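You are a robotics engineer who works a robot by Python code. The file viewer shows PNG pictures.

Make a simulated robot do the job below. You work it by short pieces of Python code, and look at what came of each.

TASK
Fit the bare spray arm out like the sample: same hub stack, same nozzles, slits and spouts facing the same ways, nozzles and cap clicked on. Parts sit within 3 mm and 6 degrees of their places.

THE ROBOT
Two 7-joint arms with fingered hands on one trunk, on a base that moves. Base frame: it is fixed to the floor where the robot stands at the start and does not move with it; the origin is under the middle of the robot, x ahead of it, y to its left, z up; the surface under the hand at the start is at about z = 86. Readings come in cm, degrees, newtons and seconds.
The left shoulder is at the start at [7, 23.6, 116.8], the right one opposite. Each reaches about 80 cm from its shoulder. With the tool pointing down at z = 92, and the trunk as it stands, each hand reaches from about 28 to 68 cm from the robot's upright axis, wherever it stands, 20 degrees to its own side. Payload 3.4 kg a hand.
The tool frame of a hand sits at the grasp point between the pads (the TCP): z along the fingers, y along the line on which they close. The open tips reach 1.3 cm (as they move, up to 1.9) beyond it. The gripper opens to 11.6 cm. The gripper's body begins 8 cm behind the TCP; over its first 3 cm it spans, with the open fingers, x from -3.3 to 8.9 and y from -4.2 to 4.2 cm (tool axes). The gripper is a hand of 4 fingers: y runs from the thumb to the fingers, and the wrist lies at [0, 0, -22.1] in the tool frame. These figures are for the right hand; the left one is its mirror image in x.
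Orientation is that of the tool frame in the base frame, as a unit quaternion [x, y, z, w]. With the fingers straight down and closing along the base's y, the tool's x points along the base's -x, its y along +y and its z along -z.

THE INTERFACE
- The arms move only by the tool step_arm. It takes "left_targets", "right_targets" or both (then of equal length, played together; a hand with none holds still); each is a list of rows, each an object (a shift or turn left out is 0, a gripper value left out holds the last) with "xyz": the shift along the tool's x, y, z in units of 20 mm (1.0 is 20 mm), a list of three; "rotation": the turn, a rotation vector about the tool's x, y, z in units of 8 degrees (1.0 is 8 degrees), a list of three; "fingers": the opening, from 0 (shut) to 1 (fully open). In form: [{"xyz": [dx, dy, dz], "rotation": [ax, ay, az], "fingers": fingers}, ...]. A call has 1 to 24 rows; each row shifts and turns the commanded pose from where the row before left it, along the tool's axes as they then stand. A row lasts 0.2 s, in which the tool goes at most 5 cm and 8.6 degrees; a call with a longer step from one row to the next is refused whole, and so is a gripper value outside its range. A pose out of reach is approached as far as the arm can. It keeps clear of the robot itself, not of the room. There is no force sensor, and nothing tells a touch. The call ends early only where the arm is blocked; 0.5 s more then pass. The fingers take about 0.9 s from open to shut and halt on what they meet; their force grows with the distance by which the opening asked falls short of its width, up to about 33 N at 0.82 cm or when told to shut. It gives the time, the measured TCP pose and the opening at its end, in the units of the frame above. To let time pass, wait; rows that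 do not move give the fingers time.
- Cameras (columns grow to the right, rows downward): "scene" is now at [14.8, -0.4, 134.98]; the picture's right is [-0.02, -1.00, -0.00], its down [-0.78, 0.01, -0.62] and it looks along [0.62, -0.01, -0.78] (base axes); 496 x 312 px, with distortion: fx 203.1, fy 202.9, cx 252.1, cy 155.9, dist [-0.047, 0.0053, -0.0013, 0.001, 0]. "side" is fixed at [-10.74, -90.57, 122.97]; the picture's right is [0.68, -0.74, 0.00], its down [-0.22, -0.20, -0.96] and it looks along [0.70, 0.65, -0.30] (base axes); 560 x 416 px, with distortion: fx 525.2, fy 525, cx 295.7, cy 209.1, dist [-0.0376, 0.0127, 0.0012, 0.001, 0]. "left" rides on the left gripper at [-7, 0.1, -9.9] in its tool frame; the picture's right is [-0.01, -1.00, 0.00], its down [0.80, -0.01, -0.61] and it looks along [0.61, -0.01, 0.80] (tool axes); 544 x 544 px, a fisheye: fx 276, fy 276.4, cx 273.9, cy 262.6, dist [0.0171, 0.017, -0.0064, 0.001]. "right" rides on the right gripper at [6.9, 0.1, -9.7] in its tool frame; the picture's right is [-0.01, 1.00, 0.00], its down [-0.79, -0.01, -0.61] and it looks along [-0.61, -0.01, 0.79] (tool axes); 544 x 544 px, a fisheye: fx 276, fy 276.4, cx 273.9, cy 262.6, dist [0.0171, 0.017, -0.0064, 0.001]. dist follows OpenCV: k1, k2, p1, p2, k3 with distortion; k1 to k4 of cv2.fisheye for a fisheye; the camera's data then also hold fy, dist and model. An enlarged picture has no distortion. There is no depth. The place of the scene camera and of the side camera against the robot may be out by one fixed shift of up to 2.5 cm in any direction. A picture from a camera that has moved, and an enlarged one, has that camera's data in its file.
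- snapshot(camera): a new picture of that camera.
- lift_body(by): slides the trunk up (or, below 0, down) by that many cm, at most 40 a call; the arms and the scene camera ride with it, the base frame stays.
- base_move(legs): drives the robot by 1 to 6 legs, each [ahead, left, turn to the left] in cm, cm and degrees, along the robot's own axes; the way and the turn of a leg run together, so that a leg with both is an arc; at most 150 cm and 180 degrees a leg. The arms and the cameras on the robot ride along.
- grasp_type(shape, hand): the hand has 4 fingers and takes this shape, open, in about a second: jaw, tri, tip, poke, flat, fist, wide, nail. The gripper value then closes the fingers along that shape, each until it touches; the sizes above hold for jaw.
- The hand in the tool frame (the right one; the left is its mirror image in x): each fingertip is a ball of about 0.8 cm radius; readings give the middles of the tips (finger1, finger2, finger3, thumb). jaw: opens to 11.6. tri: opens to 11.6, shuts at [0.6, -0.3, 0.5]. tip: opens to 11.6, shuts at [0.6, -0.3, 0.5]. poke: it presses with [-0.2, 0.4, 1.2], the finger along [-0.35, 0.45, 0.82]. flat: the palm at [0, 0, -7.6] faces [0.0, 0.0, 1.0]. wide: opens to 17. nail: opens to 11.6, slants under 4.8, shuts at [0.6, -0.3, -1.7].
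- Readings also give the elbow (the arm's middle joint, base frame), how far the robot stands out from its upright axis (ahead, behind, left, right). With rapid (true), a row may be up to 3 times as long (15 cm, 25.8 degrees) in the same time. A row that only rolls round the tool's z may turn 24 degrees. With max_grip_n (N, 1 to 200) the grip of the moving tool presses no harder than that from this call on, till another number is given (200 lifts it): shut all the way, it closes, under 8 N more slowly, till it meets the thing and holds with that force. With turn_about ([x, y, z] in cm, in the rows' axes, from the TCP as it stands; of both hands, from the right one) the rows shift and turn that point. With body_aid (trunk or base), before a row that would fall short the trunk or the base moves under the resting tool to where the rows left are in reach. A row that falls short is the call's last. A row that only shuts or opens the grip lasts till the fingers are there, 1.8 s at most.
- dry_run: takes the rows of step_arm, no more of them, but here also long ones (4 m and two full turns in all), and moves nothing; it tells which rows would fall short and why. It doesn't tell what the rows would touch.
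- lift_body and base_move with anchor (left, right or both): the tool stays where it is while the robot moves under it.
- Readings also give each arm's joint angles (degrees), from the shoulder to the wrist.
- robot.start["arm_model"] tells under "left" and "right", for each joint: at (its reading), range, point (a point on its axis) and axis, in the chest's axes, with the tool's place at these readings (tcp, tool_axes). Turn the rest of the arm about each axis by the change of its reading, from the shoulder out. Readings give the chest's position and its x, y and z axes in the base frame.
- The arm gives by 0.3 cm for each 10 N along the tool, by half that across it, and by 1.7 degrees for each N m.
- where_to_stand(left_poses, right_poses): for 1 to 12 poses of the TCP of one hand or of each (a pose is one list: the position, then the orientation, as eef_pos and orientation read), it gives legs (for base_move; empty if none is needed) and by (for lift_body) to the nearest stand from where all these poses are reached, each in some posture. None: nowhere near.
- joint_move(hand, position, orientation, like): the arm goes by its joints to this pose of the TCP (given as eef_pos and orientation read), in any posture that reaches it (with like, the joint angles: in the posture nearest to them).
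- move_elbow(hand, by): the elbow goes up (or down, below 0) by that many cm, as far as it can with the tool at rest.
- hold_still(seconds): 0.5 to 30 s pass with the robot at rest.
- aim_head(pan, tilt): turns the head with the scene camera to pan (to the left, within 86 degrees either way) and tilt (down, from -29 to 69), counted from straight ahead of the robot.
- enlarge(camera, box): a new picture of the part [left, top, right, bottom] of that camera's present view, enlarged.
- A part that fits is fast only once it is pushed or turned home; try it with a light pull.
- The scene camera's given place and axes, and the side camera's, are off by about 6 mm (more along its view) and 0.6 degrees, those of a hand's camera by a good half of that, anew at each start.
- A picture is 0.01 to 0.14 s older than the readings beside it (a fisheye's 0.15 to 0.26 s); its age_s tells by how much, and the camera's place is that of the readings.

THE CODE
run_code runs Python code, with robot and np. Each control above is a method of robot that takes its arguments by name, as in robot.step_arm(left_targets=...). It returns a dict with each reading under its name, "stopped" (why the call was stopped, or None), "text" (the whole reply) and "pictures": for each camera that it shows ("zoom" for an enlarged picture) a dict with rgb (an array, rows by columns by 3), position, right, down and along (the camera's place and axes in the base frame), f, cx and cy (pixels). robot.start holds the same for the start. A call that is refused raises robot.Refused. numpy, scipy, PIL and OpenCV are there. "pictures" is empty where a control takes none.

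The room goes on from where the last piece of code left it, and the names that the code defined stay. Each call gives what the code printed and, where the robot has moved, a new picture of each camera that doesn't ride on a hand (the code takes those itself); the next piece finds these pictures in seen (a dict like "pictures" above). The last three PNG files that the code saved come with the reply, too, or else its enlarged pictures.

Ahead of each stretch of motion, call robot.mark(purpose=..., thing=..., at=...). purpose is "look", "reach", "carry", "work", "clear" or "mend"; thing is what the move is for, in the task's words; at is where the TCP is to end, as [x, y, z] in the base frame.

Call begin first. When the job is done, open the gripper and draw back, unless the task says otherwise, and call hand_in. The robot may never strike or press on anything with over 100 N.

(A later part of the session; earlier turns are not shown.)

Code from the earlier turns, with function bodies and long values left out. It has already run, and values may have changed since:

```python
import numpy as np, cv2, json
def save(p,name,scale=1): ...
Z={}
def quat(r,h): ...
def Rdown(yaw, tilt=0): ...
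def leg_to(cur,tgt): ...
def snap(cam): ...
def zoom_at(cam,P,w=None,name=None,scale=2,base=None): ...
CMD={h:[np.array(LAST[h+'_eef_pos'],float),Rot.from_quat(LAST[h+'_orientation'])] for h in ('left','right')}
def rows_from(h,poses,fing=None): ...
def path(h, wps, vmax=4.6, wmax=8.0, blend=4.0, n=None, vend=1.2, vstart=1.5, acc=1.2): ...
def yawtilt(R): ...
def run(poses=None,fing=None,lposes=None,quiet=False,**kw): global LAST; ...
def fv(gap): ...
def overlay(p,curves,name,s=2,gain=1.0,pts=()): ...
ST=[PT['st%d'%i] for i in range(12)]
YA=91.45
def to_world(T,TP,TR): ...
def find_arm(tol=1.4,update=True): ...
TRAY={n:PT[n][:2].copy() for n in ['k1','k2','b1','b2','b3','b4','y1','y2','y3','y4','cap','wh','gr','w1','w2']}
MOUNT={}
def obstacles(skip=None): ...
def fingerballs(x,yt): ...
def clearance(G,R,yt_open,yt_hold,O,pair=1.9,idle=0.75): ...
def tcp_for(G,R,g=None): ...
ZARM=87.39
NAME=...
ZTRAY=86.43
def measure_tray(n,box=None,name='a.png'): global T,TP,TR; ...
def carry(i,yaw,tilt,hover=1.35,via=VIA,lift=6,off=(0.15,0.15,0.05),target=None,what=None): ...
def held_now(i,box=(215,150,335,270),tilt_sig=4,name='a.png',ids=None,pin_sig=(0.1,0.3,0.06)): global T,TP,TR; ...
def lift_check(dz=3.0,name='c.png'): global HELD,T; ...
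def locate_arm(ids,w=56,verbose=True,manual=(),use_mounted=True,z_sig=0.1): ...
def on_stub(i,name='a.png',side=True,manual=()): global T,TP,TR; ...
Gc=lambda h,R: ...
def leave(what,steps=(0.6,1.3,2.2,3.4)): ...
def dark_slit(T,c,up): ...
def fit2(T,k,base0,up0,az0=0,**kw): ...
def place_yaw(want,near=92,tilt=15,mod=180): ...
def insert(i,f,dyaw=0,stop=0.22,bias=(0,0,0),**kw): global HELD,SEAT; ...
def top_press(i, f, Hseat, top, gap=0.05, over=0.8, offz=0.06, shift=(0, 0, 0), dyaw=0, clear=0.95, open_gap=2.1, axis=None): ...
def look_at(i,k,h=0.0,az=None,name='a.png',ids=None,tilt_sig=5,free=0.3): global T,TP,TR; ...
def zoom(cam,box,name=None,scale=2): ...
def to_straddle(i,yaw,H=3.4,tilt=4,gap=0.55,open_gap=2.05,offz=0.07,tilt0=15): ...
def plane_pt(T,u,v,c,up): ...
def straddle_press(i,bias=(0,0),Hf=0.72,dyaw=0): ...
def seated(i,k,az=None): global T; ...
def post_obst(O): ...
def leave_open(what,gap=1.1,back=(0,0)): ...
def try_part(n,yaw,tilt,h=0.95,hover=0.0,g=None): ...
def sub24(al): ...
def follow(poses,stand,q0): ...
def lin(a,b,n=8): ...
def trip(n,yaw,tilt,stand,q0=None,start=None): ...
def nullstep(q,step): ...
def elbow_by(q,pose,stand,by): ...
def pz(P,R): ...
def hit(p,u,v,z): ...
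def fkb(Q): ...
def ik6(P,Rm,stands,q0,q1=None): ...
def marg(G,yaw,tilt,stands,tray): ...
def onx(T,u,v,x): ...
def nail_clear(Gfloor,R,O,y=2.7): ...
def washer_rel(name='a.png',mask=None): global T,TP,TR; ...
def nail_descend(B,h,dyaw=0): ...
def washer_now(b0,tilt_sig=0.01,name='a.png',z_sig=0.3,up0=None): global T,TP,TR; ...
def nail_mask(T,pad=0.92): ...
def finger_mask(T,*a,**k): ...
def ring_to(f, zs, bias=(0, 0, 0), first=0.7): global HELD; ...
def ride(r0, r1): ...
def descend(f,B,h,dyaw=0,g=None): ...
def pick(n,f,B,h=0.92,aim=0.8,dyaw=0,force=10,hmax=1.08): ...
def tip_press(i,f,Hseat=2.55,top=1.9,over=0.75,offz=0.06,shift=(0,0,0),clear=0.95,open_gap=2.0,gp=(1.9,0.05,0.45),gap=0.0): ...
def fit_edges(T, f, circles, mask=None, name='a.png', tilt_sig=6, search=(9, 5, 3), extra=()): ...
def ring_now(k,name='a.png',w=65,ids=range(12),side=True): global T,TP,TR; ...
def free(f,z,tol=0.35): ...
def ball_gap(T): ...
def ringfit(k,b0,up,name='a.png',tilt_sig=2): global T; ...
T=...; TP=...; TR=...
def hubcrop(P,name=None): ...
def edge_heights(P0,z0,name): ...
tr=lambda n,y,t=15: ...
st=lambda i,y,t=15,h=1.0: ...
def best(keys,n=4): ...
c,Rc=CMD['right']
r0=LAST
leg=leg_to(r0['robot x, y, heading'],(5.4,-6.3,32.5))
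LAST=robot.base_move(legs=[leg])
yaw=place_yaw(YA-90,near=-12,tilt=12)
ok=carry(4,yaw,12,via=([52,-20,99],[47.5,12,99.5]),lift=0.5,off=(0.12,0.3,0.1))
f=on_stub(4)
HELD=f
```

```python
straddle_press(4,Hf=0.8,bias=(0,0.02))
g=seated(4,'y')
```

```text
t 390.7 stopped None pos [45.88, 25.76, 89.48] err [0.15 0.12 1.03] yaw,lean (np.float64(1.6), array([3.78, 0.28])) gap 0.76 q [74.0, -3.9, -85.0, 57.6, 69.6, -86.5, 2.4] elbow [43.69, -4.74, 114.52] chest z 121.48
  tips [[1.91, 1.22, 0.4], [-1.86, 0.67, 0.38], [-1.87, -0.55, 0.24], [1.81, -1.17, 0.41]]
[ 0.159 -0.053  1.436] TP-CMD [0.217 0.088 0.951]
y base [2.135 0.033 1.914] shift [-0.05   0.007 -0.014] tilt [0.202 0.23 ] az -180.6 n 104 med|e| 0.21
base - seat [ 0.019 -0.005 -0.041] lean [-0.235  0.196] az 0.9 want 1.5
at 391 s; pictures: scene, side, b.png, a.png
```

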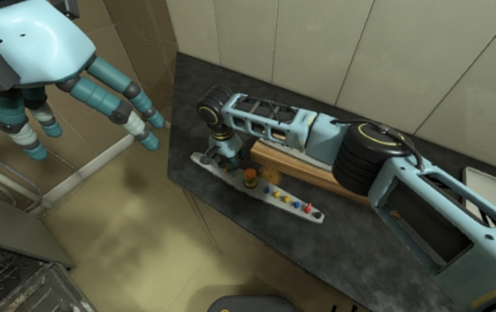

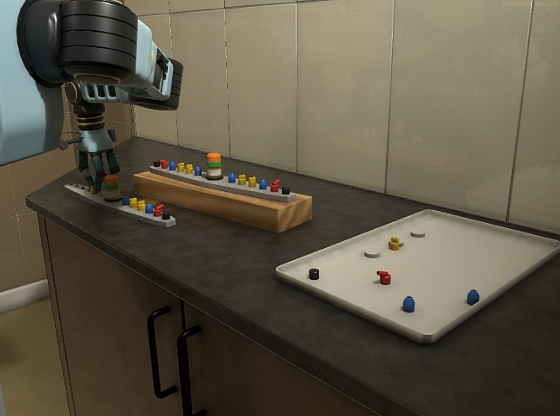

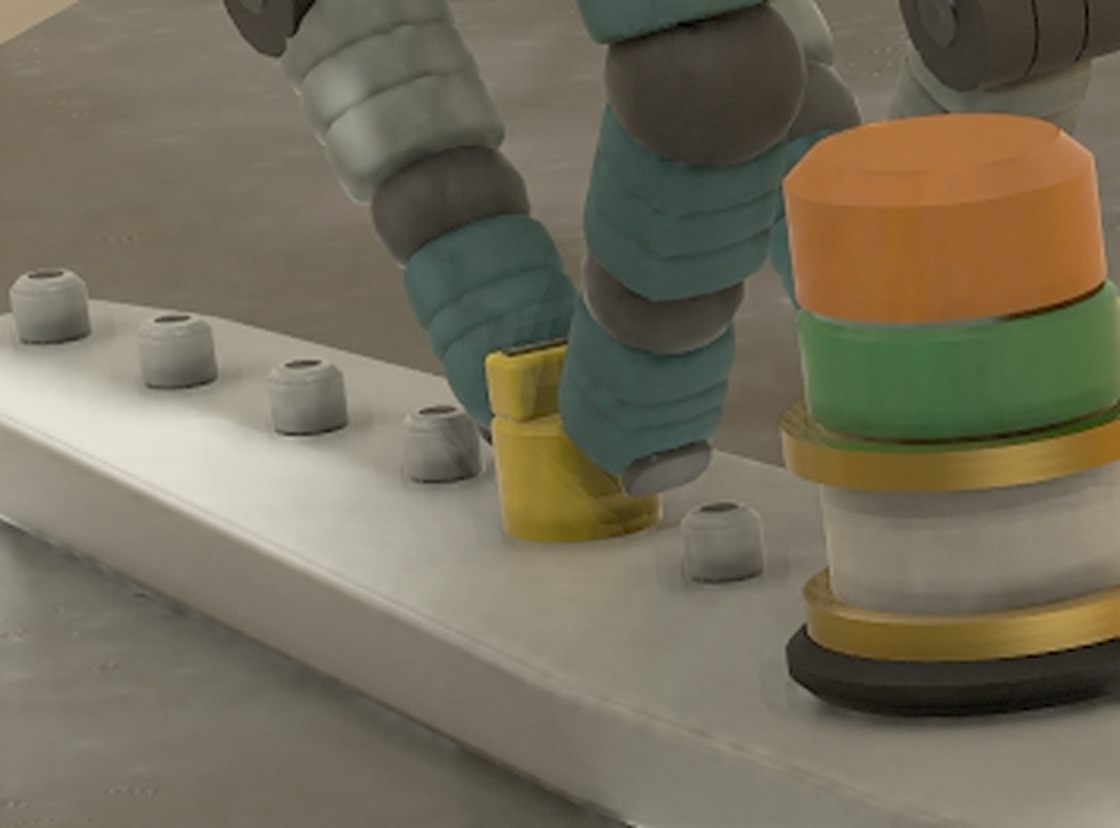

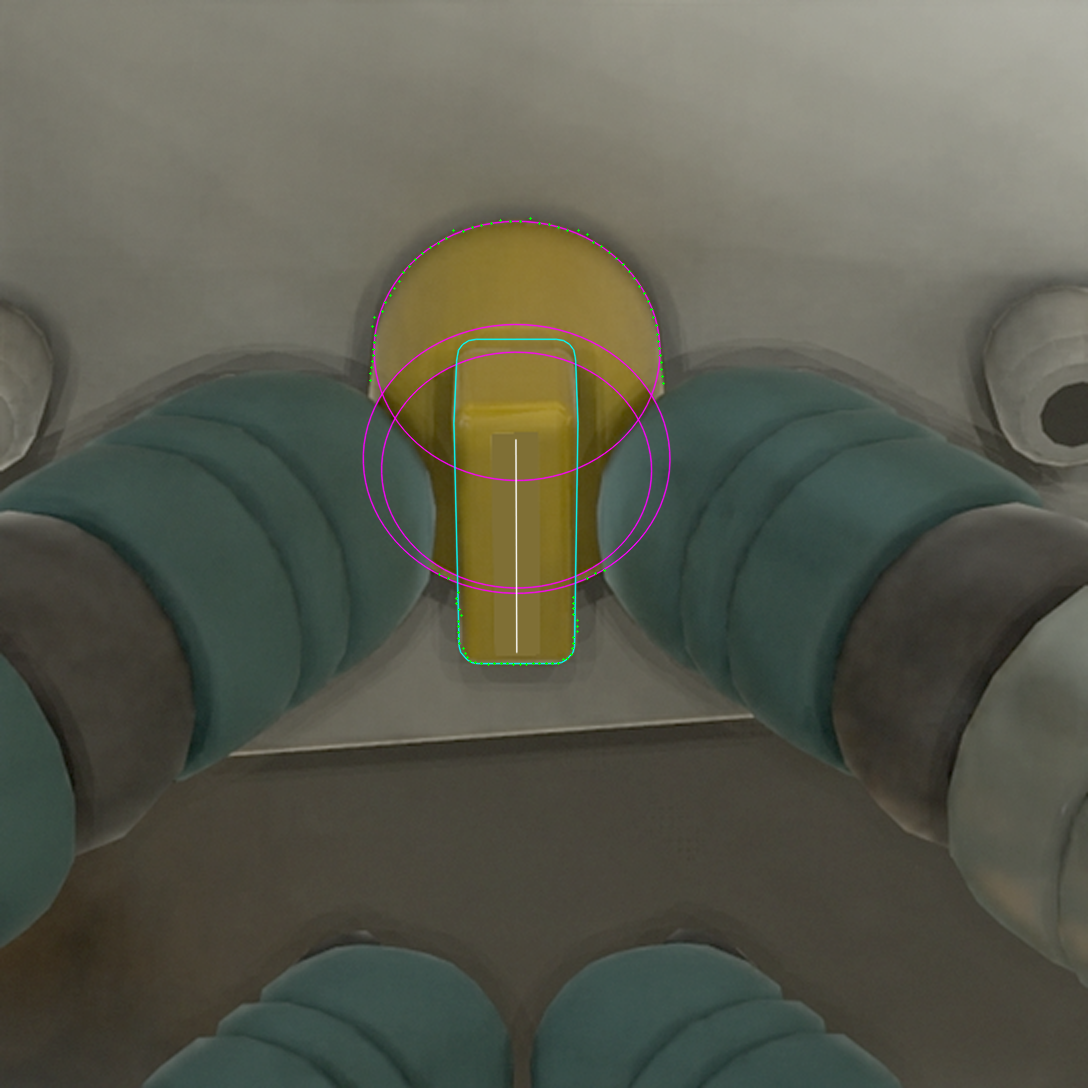

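```python
MOUNT[4]='y1'
SAMPLE=[('c',np.array([59.8,0.]),2.0,86,97.9,'shub')]+[('c',np.array([x,y]),2.2,86,z,'sample') for y in np.arange(-23,23.1,2) for x,z in ((57.5,92.4),(59.8,94.5),(62,92.4))]
def path_clear(rows,gaps,held=0.0,skip=None):
    O=obstacles(skip)+SAMPLE; C=np.array([o[1] for o in O]); r_=np.array([o[2] for o in O]); z1=np.array([o[4] for o in O]); out=[]
    for (p,R),gp in zip(rows,gaps):
        B=np.concatenate([fingerballs(x,gp/2+0.8) for x in(1.9,-1.9)]+([np.array([[1.9,0,0.6+held,0.8]])] if held else [])); P=p+R.apply(B[:,:3])
        dh=np.linalg.norm(P[:,None,:2]-C[None],axis=2)-r_; dz=P[:,2:3]-z1
        d=np.where((dh<0)&(dz<0),np.maximum(dh,dz),np.hypot(np.maximum(dh,0),np.maximum(dz,0)))-B[:,3:4]; i=np.unravel_index(d.argmin(),d.shape); out.append((round(float(d.min()),1),O[i[1]][5]))
    return out
def goto2(n,yaw,tilt,pre,h=0.95,hover=3.0,gap=2.3,vias=([47,8,99],[52,-24,98]),off=(0.15,0.2,0.15),go=True,up=3.0,what=None):
    c,Rc=CMD['right']; p0,R0=pre[0][-1]; y0,t0=yawtilt(Rc)[0],np.degrees(np.arccos(-Rc.apply([0,0,1])[2])); y0=CURYAW if abs((CURYAW-y0+180)%360-180)<10 else y0
    R1=Rdown(yaw,tilt); goal=tcp_for([*TRAY[n],ZTRAY+h+hover],R1)-np.array(off)
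    W=[p0+[0,-0.5,up]]+[np.array(v,float) for v in vias]+[goal+[0,2.5,2.6],goal]; s=np.cumsum([0]+[np.linalg.norm(b-a) for a,b in zip(W[:-2],W[1:-1])]); s=np.r_[s/s[-1],1]
    wps=[(w,Rdown(y0+(yaw-y0)*k,t0+(tilt-t0)*k)) for w,k in zip(W,s)]
    keep=CMD['right']; CMD['right']=[p0,R0]; pp=path('right',wps,vmax=4.7,vstart=1.8,vend=0.8,acc=1.3,blend=4); CMD['right']=keep
    rows=pre[0]+pp; F=pre[1]+[None]*4+[fv(gap)]+[None]*(len(pp)-5)
    cl=path_clear(pp,[gap]*len(pp),skip=n); print(len(rows),'rows; least room',min(cl),cl[:6])
    sub=rows[len(pre[0])-1:][-23:]+[(goal-[0,0,hover],R1)]
    r=robot.dry_run(right_targets=rows_from('right',sub))
    if 'every row' not in r['text']: print(r['text']); return False
    if not go: return True
    k=len(pre[0]); 
    if len(rows)>24:
        run(rows[:k],F[:k],quiet=True); robot.mark(purpose='reach',thing=what or NAME[n[0]],at=[float(x) for x in goal-[0,0,hover]]); run(rows[k:],F[k:])
    else:
        robot.mark(purpose='reach',thing=what or NAME[n[0]],at=[float(x) for x in goal-[0,0,hover]]); run(rows,F)
    return True
CURYAW=1.5
O=obstacles(5)
for tilt in (10,15): print(tilt,[(y,clearance([*ST[5][:2],ZARM+1.25],Rdown(y,tilt),1.85,1.45,O),clearance([*ST[5][:2],ZARM+1.9],Rdown(y,tilt),0.8,0.8,O)[0]) for y in (30,40,50,60,70,90,110,130)])
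c,Rc=CMD['right']; pre=([(c+[0,0,z],Rc) for z in (0.4,0.8,1.5,2.7,4.3)],[fv(1.1),None,None,None,None])
print(goto2('b2',-93,12,pre,go=False))
```

```text
10 [(30, (-0.82, 'stack'), -0.71), (40, (0.02, 'stack'), 0.02), (50, (0.05, 'y1'), 0.46), (60, (-0.18, 'y1'), 0.08), (70, (-0.32, 'y1'), -0.08), (90, (-0.32, 'y1'), -0.08), (110, (-0.31, 'y1'), -0.07), (130, (-0.03, 'y1'), 0.33)]
15 [(30, (-1.17, 'stack'), -1.02), (40, (-0.31, 'stack'), -0.3), (50, (0.04, 'y1'), 0.46), (60, (-0.2, 'y1'), 0.27), (70, (-0.34, 'y1'), 0.16), (90, (-0.34, 'y1'), 0.16), (110, (-0.33, 'y1'), 0.16), (130, (-0.04, 'y1'), 0.47)]
28 rows; least room (1.6, 'rim') [(3.6, 'stack'), (2.2, 'stack'), (2.8, 'stack'), (3.6, 'stack'), (6.3, 'stack'), (7.1, 'sample')]
True
at 391 s; pictures: scene, side
```

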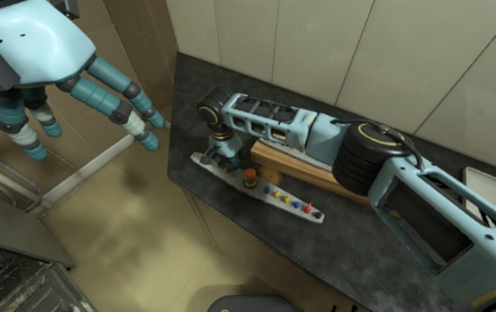

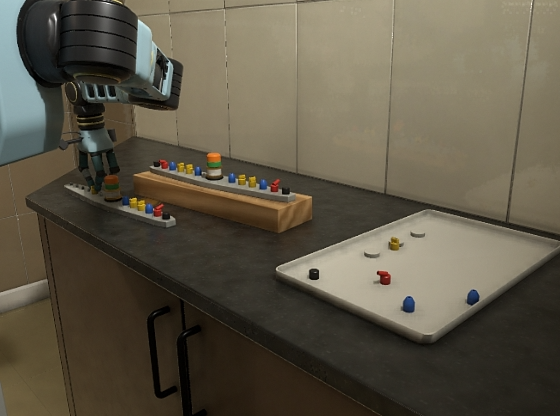

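```python
Oy=[o for o in O if o[5]=='y1']; Os=[o for o in O if o[5] in('stack','post')]
for tilt in (6,10,15,18,21,24,27):
    print(tilt,[(y,clearance([*ST[5][:2],ZARM+1.42],Rdown(y,tilt),1.8,1.4,Oy)[0],clearance([*ST[5][:2],ZARM+1.3],Rdown(y,tilt),1.8,1.4,Os)[0]) for y in (40,43,46,49,52,56,60,70,80)])
```

```text
6 [(40, 0.37, 0.28), (43, 0.31, 0.53), (46, 0.21, 0.77), (49, 0.12, 1.01), (52, 0.04, 1.25), (56, -0.07, 1.53), (60, -0.15, 1.74), (70, -0.28, 2.27), (80, -0.25, 2.58)]
10 [(40, 0.37, 0.02), (43, 0.3, 0.26), (46, 0.2, 0.51), (49, 0.11, 0.75), (52, 0.03, 0.99), (56, -0.07, 1.32), (60, -0.16, 1.6), (70, -0.32, 2.13), (80, -0.28, 2.58)]
15 [(40, 0.37, -0.31), (43, 0.3, -0.06), (46, 0.2, 0.19), (49, 0.12, 0.43), (52, 0.05, 0.68), (56, -0.04, 1.01), (60, -0.12, 1.33), (70, -0.24, 1.96), (80, -0.21, 2.49)]
18 [(40, 0.37, -0.51), (43, 0.33, -0.26), (46, 0.24, -0.0), (49, 0.17, 0.25), (52, 0.1, 0.5), (56, 0.03, 0.83), (60, -0.03, 1.16), (70, -0.13, 1.85), (80, -0.11, 2.4)]
21 [(40, 0.37, -0.7), (43, 0.38, -0.44), (46, 0.31, -0.19), (49, 0.25, 0.07), (52, 0.19, 0.32), (56, 0.13, 0.66), (60, 0.08, 0.99), (70, 0.01, 1.75), (80, 0.03, 2.3)]
24 [(40, 0.37, -0.88), (43, 0.46, -0.62), (46, 0.39, -0.37), (49, 0.34, -0.11), (52, 0.3, 0.15), (56, 0.25, 0.49), (60, 0.21, 0.82), (70, 0.17, 1.65), (80, 0.18, 2.2)]
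27 [(40, 0.35, -1.06), (43, 0.46, -0.8), (46, 0.49, -0.54), (49, 0.46, -0.28), (52, 0.42, -0.02), (56, 0.38, 0.33), (60, 0.36, 0.67), (70, 0.32, 1.51), (80, 0.33, 2.11)]
at 391 s; pictures: none, as the robot has not moved
```

```python
robot.mark(purpose='clear',thing='yellow nozzle',at=[float(x) for x in c+[0,0,4.3]])
if goto2('b2',-93,6,pre):
    CURYAW=-93; f,B=measure_tray('b2'); save(snap('right'),'b.png',2); find_arm()
```

```text
28 rows; least room (1.5, 'rim') [(3.6, 'stack'), (2.2, 'stack'), (2.8, 'stack'), (3.7, 'stack'), (6.3, 'stack'), (7.1, 'sample')]
t 398.3 stopped None pos [54.01, -65.74, 91.4] err [0.4  0.16 0.4 ] yaw,lean (np.float64(-92.6), array([-0.3 , -5.98])) gap 2.44 q [74.6, 118.9, -103.7, 67.9, 102.0, -66.1, -18.0] elbow [28.57, -49.85, 123.82] chest z 121.81
  tips [[1.96, 2.02, 0.48], [-1.83, 1.9, 0.55], [-1.93, -2.0, 0.51], [1.75, -2.01, 0.37]]
b base [ 2.598 -0.074  4.759] shift [ 0.125 -0.092  0.008] tilt [ 0. -0.] az -87.4 n 98 med|e| 0.26
b2 at [ 53.958 -63.73   86.438] az 0.0 TP-CMD [0.324 0.078 0.445]
arm [44.155 17.418  1.418] from stubs [0, 1, 2, 3, 5] median res 0.008
at 398 s; pictures: scene, side, a.png, b.png
```

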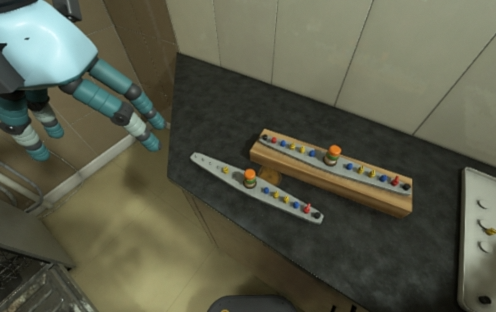

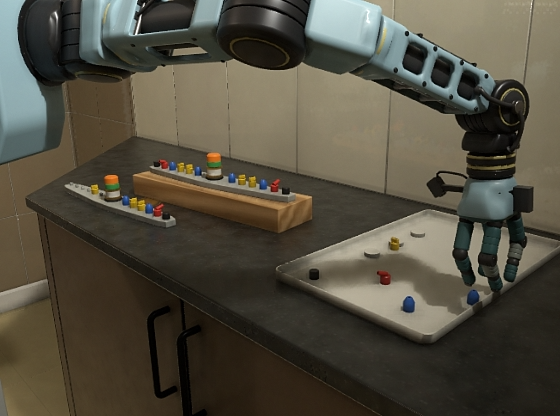

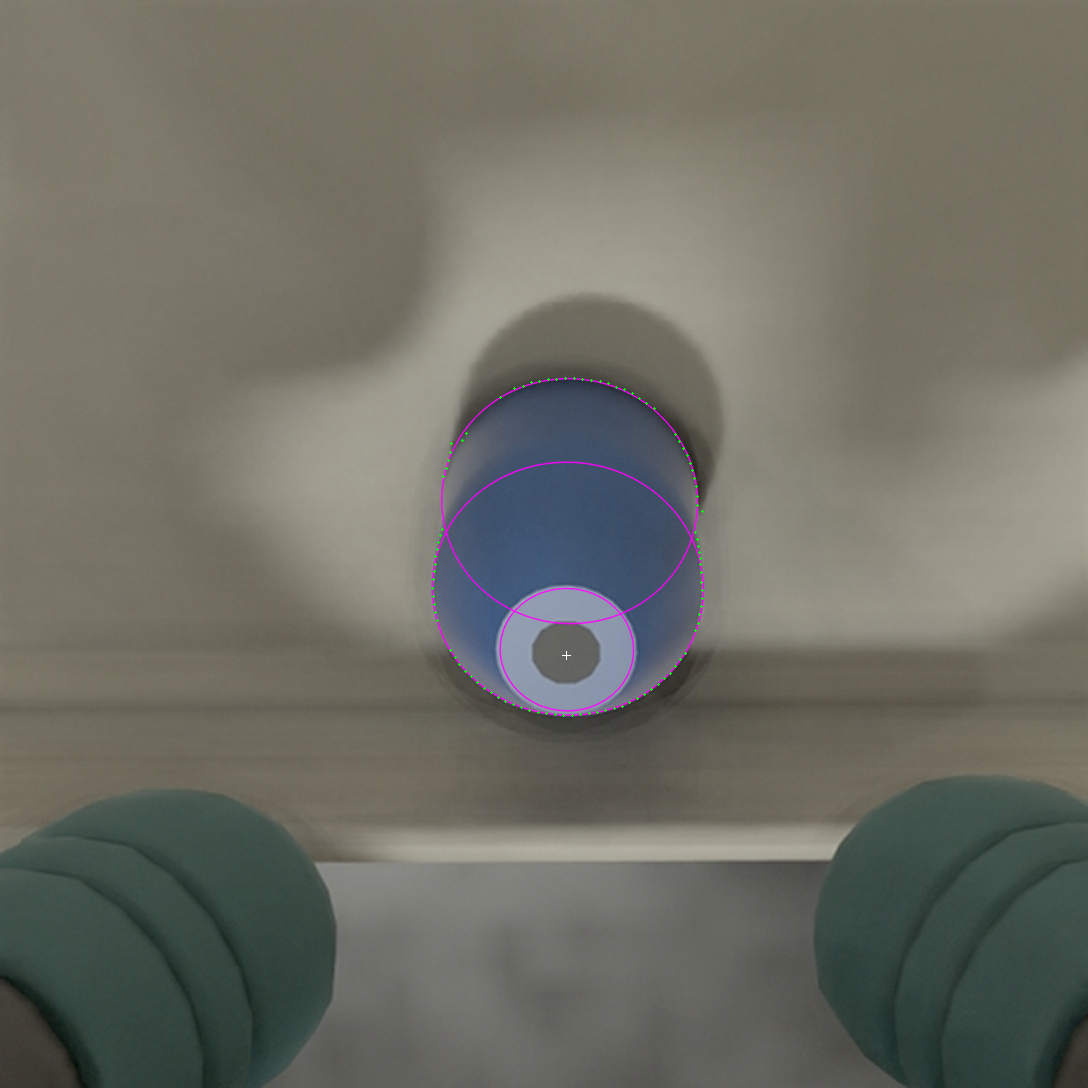

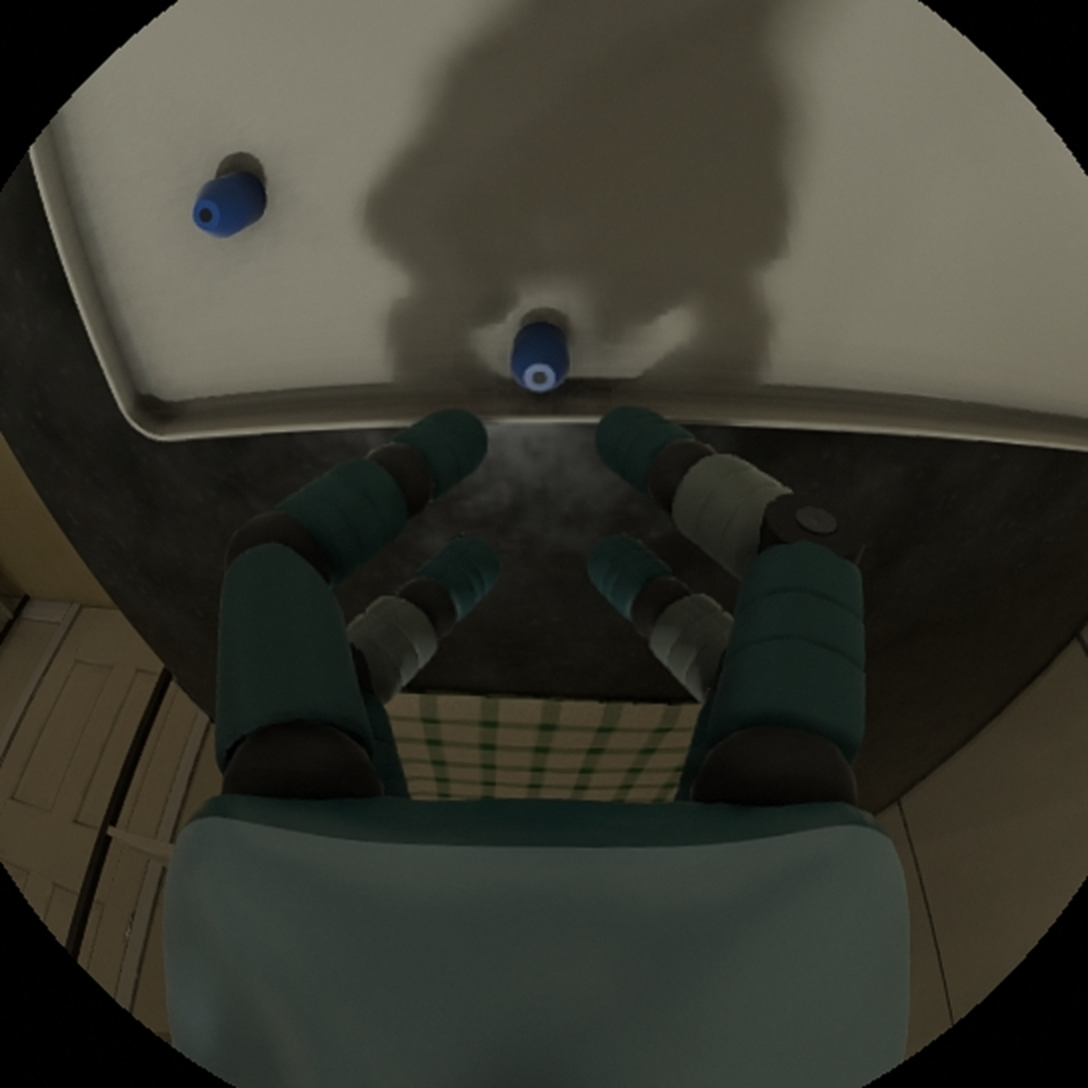

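```python
Wq=to_world(T,TP,TR); gapr=hit(Wq,566,707,B[2])-B; print('rim foot',gapr,'rim top',hit(Wq,566,828,B[2]+1.3)-B,hit(Wq,566,860,B[2]+1.4)-B)
if -gapr[1]>1.05: print(pick('b2',f,B,h=0.9,aim=0.8))
```

```text
rim foot [-0.112 -1.411  0.   ] rim top [-0.108 -1.536  1.3  ] [-0.118 -1.707  1.4  ]
t 399.7 stopped None pos [53.85, -65.32, 88.13] err [0.3  0.34 0.57] yaw,lean (np.float64(-92.6), array([-0.21, -5.9 ])) gap 2.45 q [76.9, 116.4, -111.0, 66.3, 104.0, -61.0, -18.1] elbow [29.67, -49.83, 122.93] chest z 121.81
  tips [[1.96, 2.02, 0.48], [-1.83, 1.9, 0.55], [-1.93, -2.0, 0.51], [1.75, -2.01, 0.37]]
b base [1.858 0.053 1.313] shift [-0.138 -0.053  0.167] tilt [ 0. -0.] az -87.4 n 114 med|e| 0.62
pinch rel. base [0.138 0.053 0.733] az -0.0
t 401.7 stopped None pos [53.87, -65.52, 87.96] err [0.28 0.28 0.4 ] yaw,lean (np.float64(-92.6), array([-0.21, -5.9 ])) gap 0.79 q [77.0, 116.1, -111.2, 65.8, 104.2, -61.1, -18.4] elbow [30.08, -49.43, 122.99] chest z 121.81
  tips [[1.91, 1.41, 0.43], [-1.92, 0.58, 0.35], [-1.92, -0.65, 0.34], [1.83, -1.34, 0.41]]
b base [1.92  0.042 1.348] shift [-0.08  -0.042 -0.041] tilt [-0.206 -1.294] az -87.4 n 90 med|e| 0.11
held: pinch rel. base [0.098 0.039 0.772]
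b base [1.902 0.04  1.345] shift [-0.017  0.003  0.005] tilt [-0.045 -0.616] az -87.4 n 101 med|e| 0.15
tip distance 2.75 moved 0.02
True
at 403 s; pictures: scene, side, b.png, a.png, c.png
```

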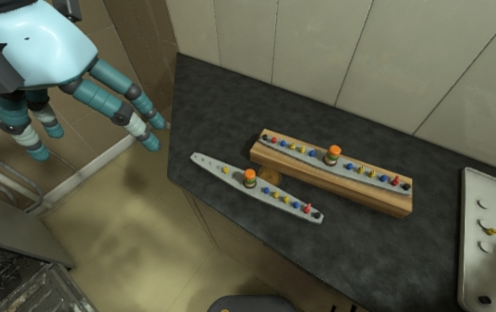

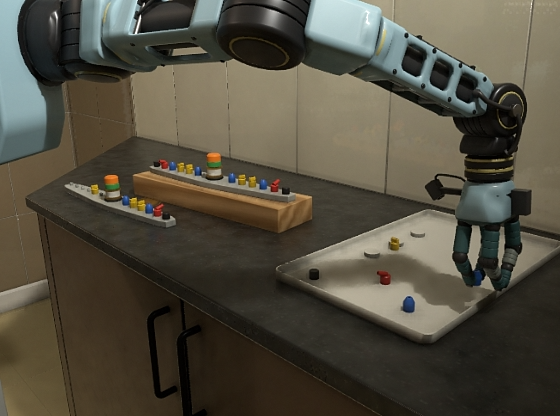

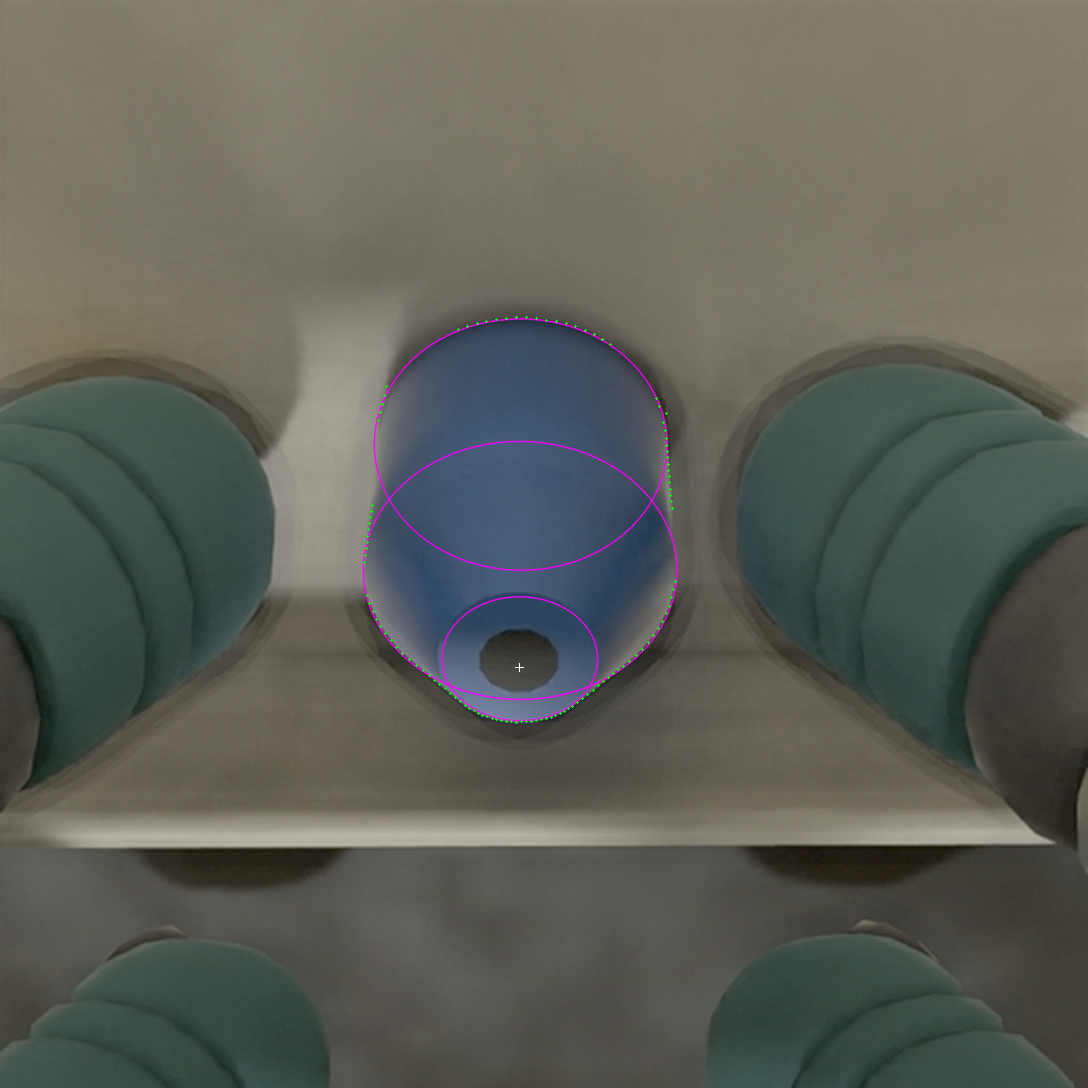

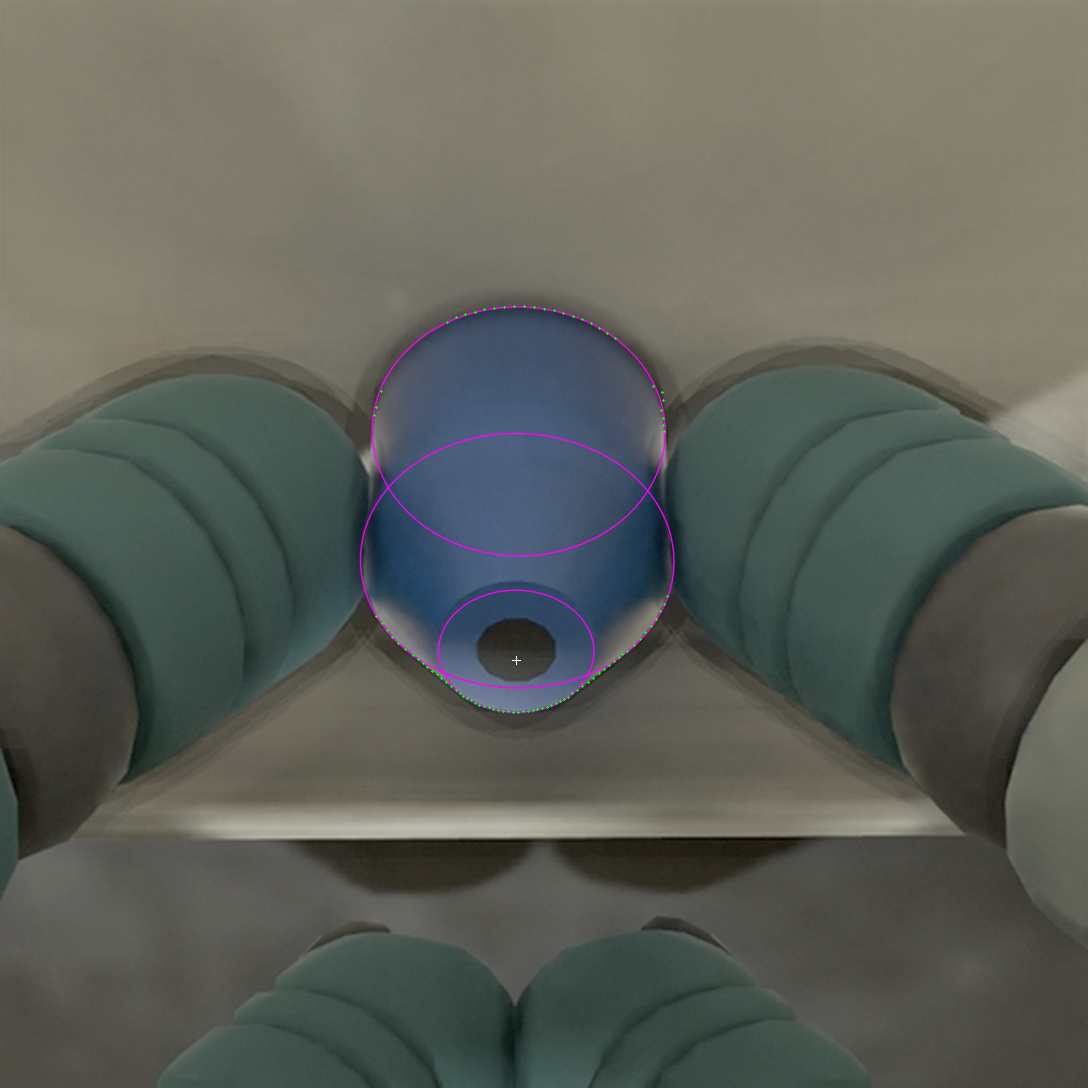

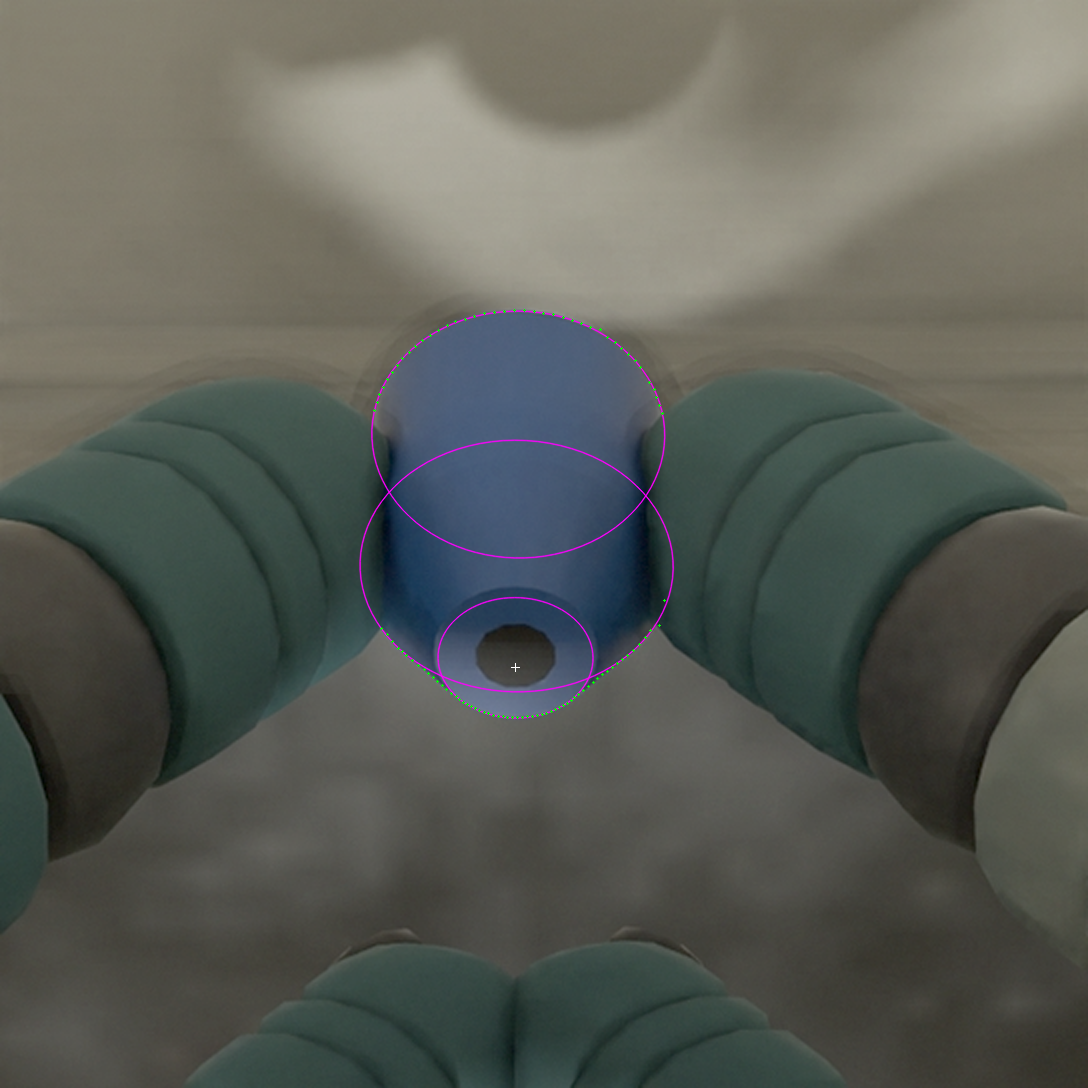

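```python
del TRAY['b2']
def carry2(i,yaw,tilt,vias=([52,-24,98],),hover=1.35,off=(0.1,0.25,0.2),above=(0,-1.0,7.0),go=True,minroom=0.5,vmax=4.7):
    global CURYAW
    c,Rc=CMD['right']; y0=CURYAW; t0=np.degrees(np.arccos(-Rc.apply([0,0,1])[2])); R1=Rdown(yaw,tilt)
    goal=ST[i]+[0,0,hover]-R1.apply(HELD['b'])-np.array(off)
    W=[c+[0,2.0,2.6]]+[np.array(v,float) for v in vias]+[goal+np.array(above)+[1.0,-12,1.5],goal+np.array(above),goal+[0,0,2.5],goal]
    s=np.cumsum([0]+[np.linalg.norm(b-a) for a,b in zip(W[:-4],W[1:-3])]); s=np.r_[s/s[-1],1,1,1]
    wps=[(w,Rdown(y0+(yaw-y0)*k,t0+(tilt-t0)*k)) for w,k in zip(W,s)]
    pp=path('right',wps,vmax=vmax,vstart=1.8,vend=0.8,acc=1.3,blend=3.5)
    cl=path_clear(pp,[1.2]*len(pp),held=0.1,skip=i); print(len(pp),'rows; least room',min(cl),cl[-7:])
    r=robot.dry_run(right_targets=rows_from('right',pp[-23:]+[(goal-[0,0,hover+1.0],R1)]))
    if 'every row' not in r['text'] or min(cl)[0]<minroom: print(r['text']); return False
    if not go: return True
    robot.mark(purpose='carry',thing=NAME[HELD['k']],at=[float(x) for x in goal-[0,0,hover+0.3]])
    if len(pp)>24:
        k=len(pp)-24; run(pp[:k],quiet=True); run(pp[k:])
    else: run(pp)
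    CURYAW=yaw; return True
print(carry2(5,42,6,go=False))
```

```text
24 rows; least room (0.5, 'stack') [(7.9, 'stack'), (5.3, 'stack'), (4.0, 'stack'), (3.4, 'stack'), (1.8, 'stack'), (0.8, 'stack'), (0.5, 'stack')]
True
at 403 s; pictures: scene, side
```

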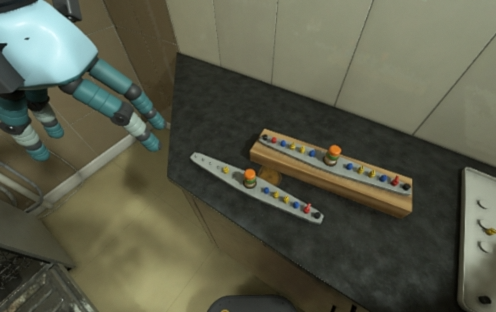

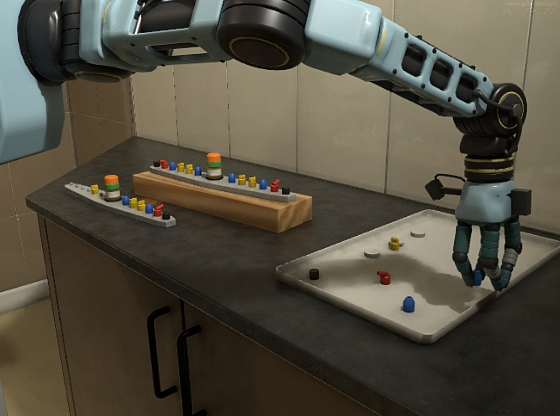

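```python
if carry2(5,43,6,above=(0,-0.3,6.6),minroom=0.4):
    f=held_now(5,ids=[0,1,2,3,4,5,6,7]); save(snap('right'),'b.png',2)
    Z['d8']=zoom_at('side',ST[5]+[0,0,3],60); overlay(Z['d8'],[],'c.png',gain=1.6)
```

```text
24 rows; least room (0.6, 'stack') [(7.5, 'stack'), (5.0, 'stack'), (3.6, 'stack'), (3.2, 'stack'), (2.0, 'stack'), (0.9, 'stack'), (0.6, 'stack')]
t 409.1 stopped None pos [45.16, 24.03, 91.2] err [-0.07  0.3   0.4 ] yaw,lean (np.float64(43.11), array([4.42, 4.08])) gap 0.76 q [73.6, 5.2, -83.5, 74.2, 67.6, -86.9, -32.4] elbow [46.4, -8.21, 113.74] chest z 121.63
  tips [[1.85, 1.34, 0.39], [-1.89, 0.56, 0.41], [-1.92, -0.65, 0.34], [1.83, -1.34, 0.41]]
no slit seen
marks [(0, 1.47, 0.96), (5, 0.98, 0.24), (6, 'b', 0.51), (7, 'y', 0.25)] used [(5, 0.001), (6, 0.017), (7, 0.007)] dpose [ 0.059  0.127 -0.105  0.009  0.001  0.072]
b base [1.882 0.054 1.336] shift [-0.019 -0.015  0.012] tilt [ 0.224 -0.033] az -87.4 n 99 med|e| 0.15
base - stub top [0.007 0.175 1.489] axis lean deg [1.286 1.316] az 135.6 want 1.4 pinch h 0.75 TP-CMD [0.101 0.402 0.328]
at 409 s; pictures: scene, side, a.png, b.png, c.png
```

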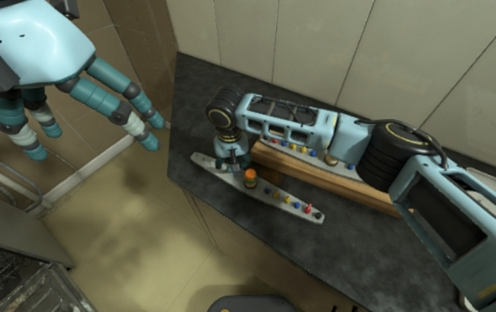

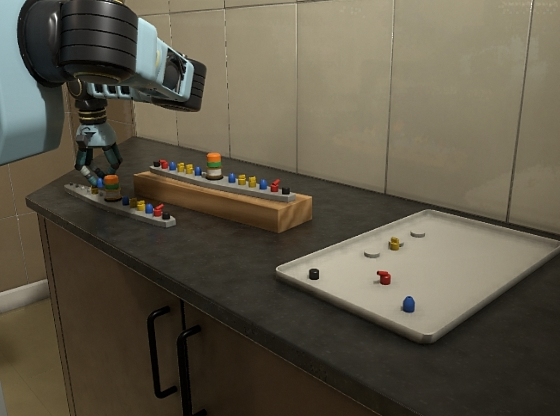

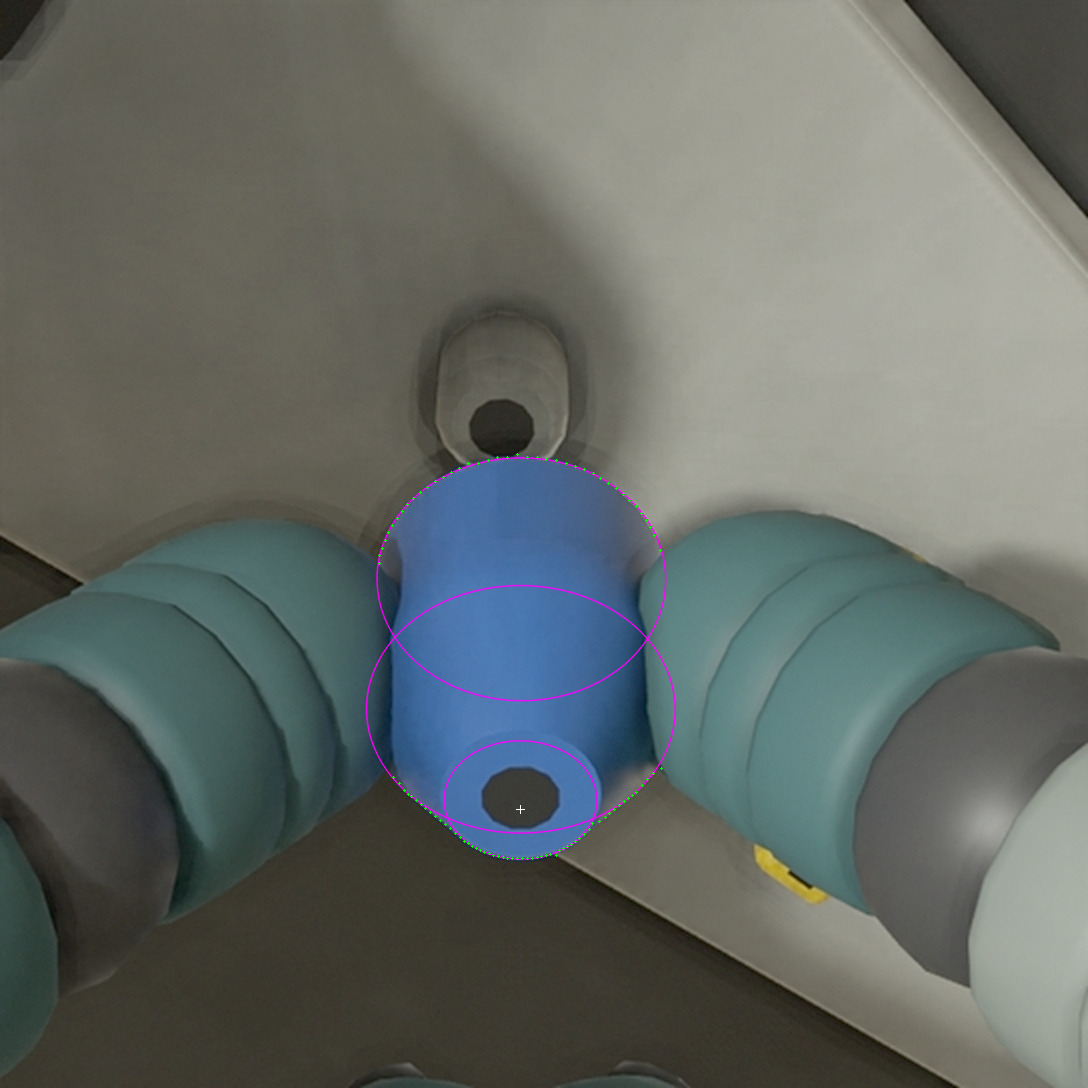

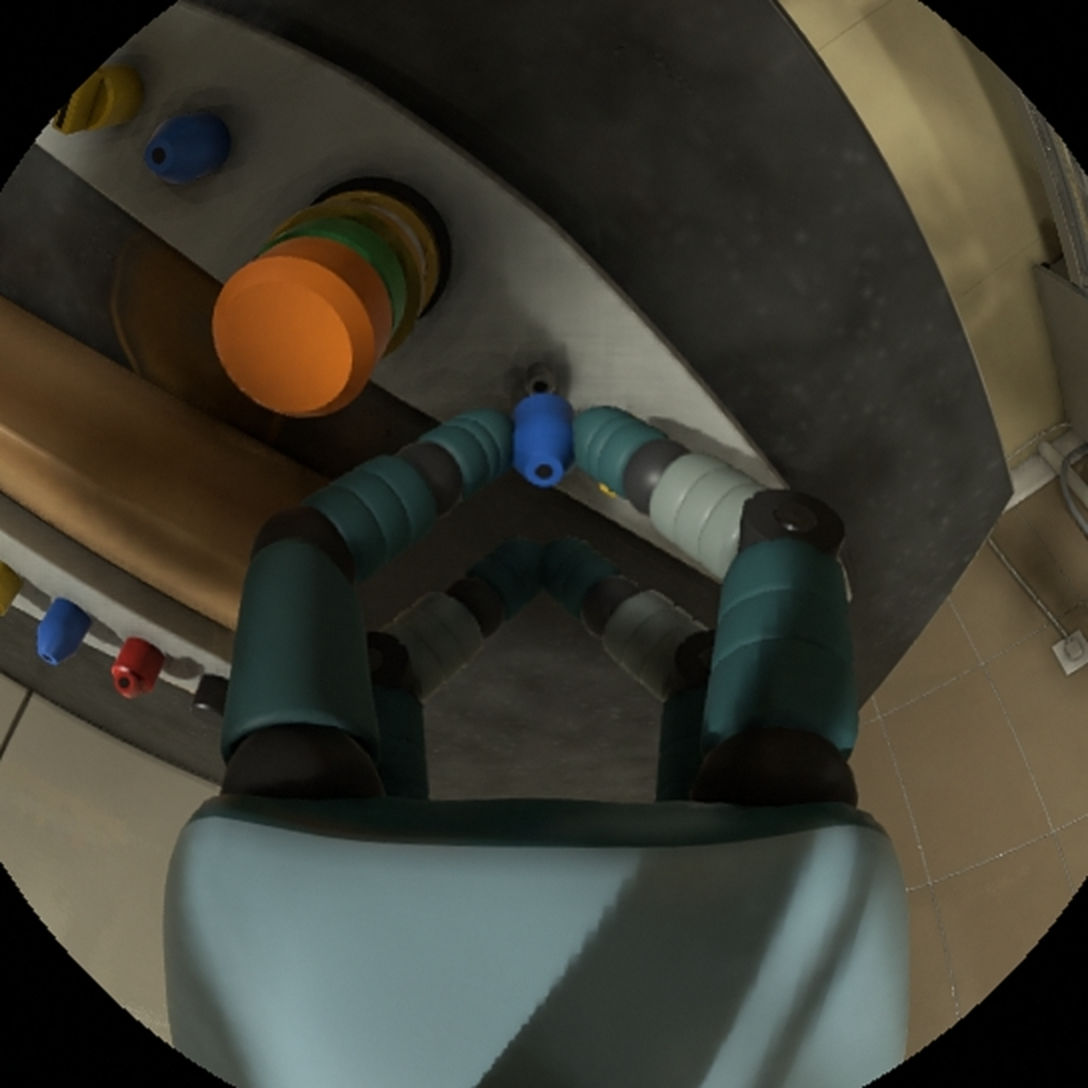

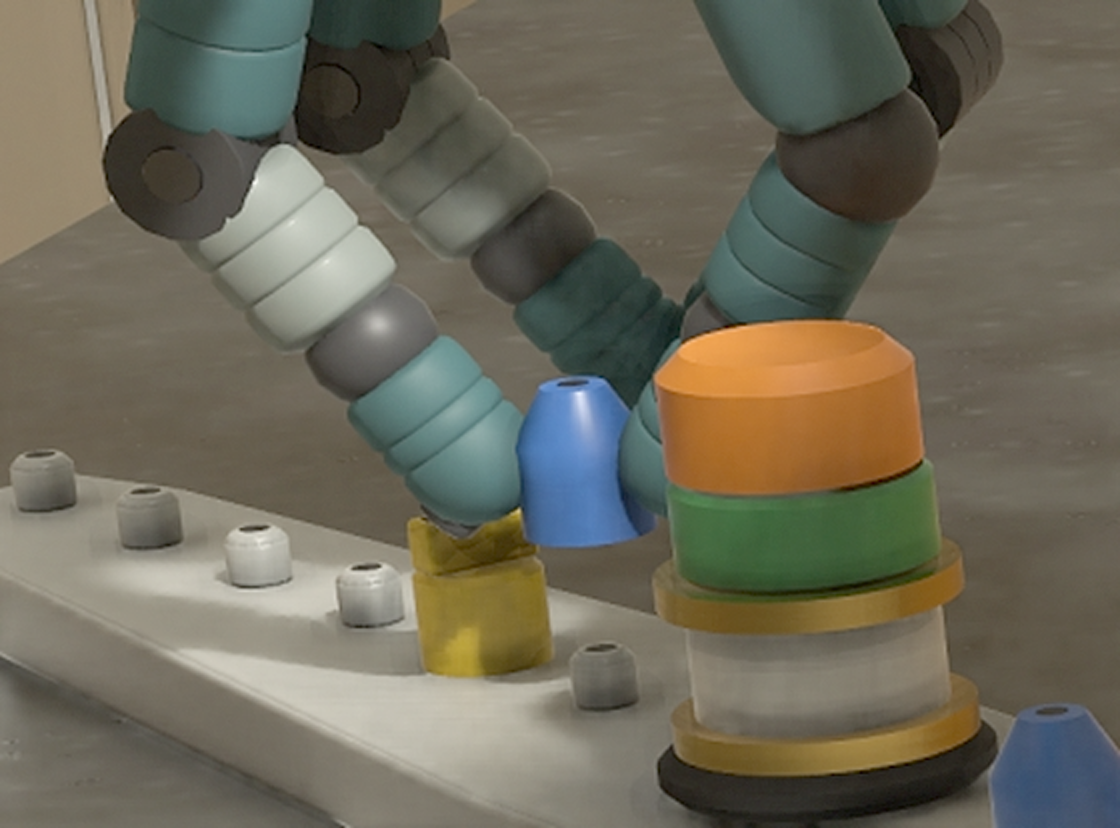

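```python
insert(5,f,bias=(0,0.05,0))
f=on_stub(5)
```

```text
t 410.6 stopped None pos [45.22, 23.69, 89.36] err [0.   0.09 0.55] yaw,lean (np.float64(43.11), array([4.42, 4.08])) gap 0.76 q [71.8, 5.3, -84.4, 73.5, 66.3, -85.1, -32.7] elbow [46.04, -8.63, 113.06] chest z 121.46
  tips [[1.9, 1.35, 0.38], [-1.89, 0.56, 0.41], [-1.92, -0.65, 0.34], [1.83, -1.34, 0.41]]
no slit seen
b base [1.811 0.078 1.354] shift [-0.073 -0.024 -0.009] tilt [-1.492  2.5  ] az -87.4 n 87 med|e| 0.16
base - seat [-0.139  0.057  0.671] lean [ 0.491 -1.768] az 136.1  want 1.4 pinch h 0.77 TP-CMD [-0.078  0.351  0.796]
at 411 s; pictures: scene, side, a.png, b.png
```

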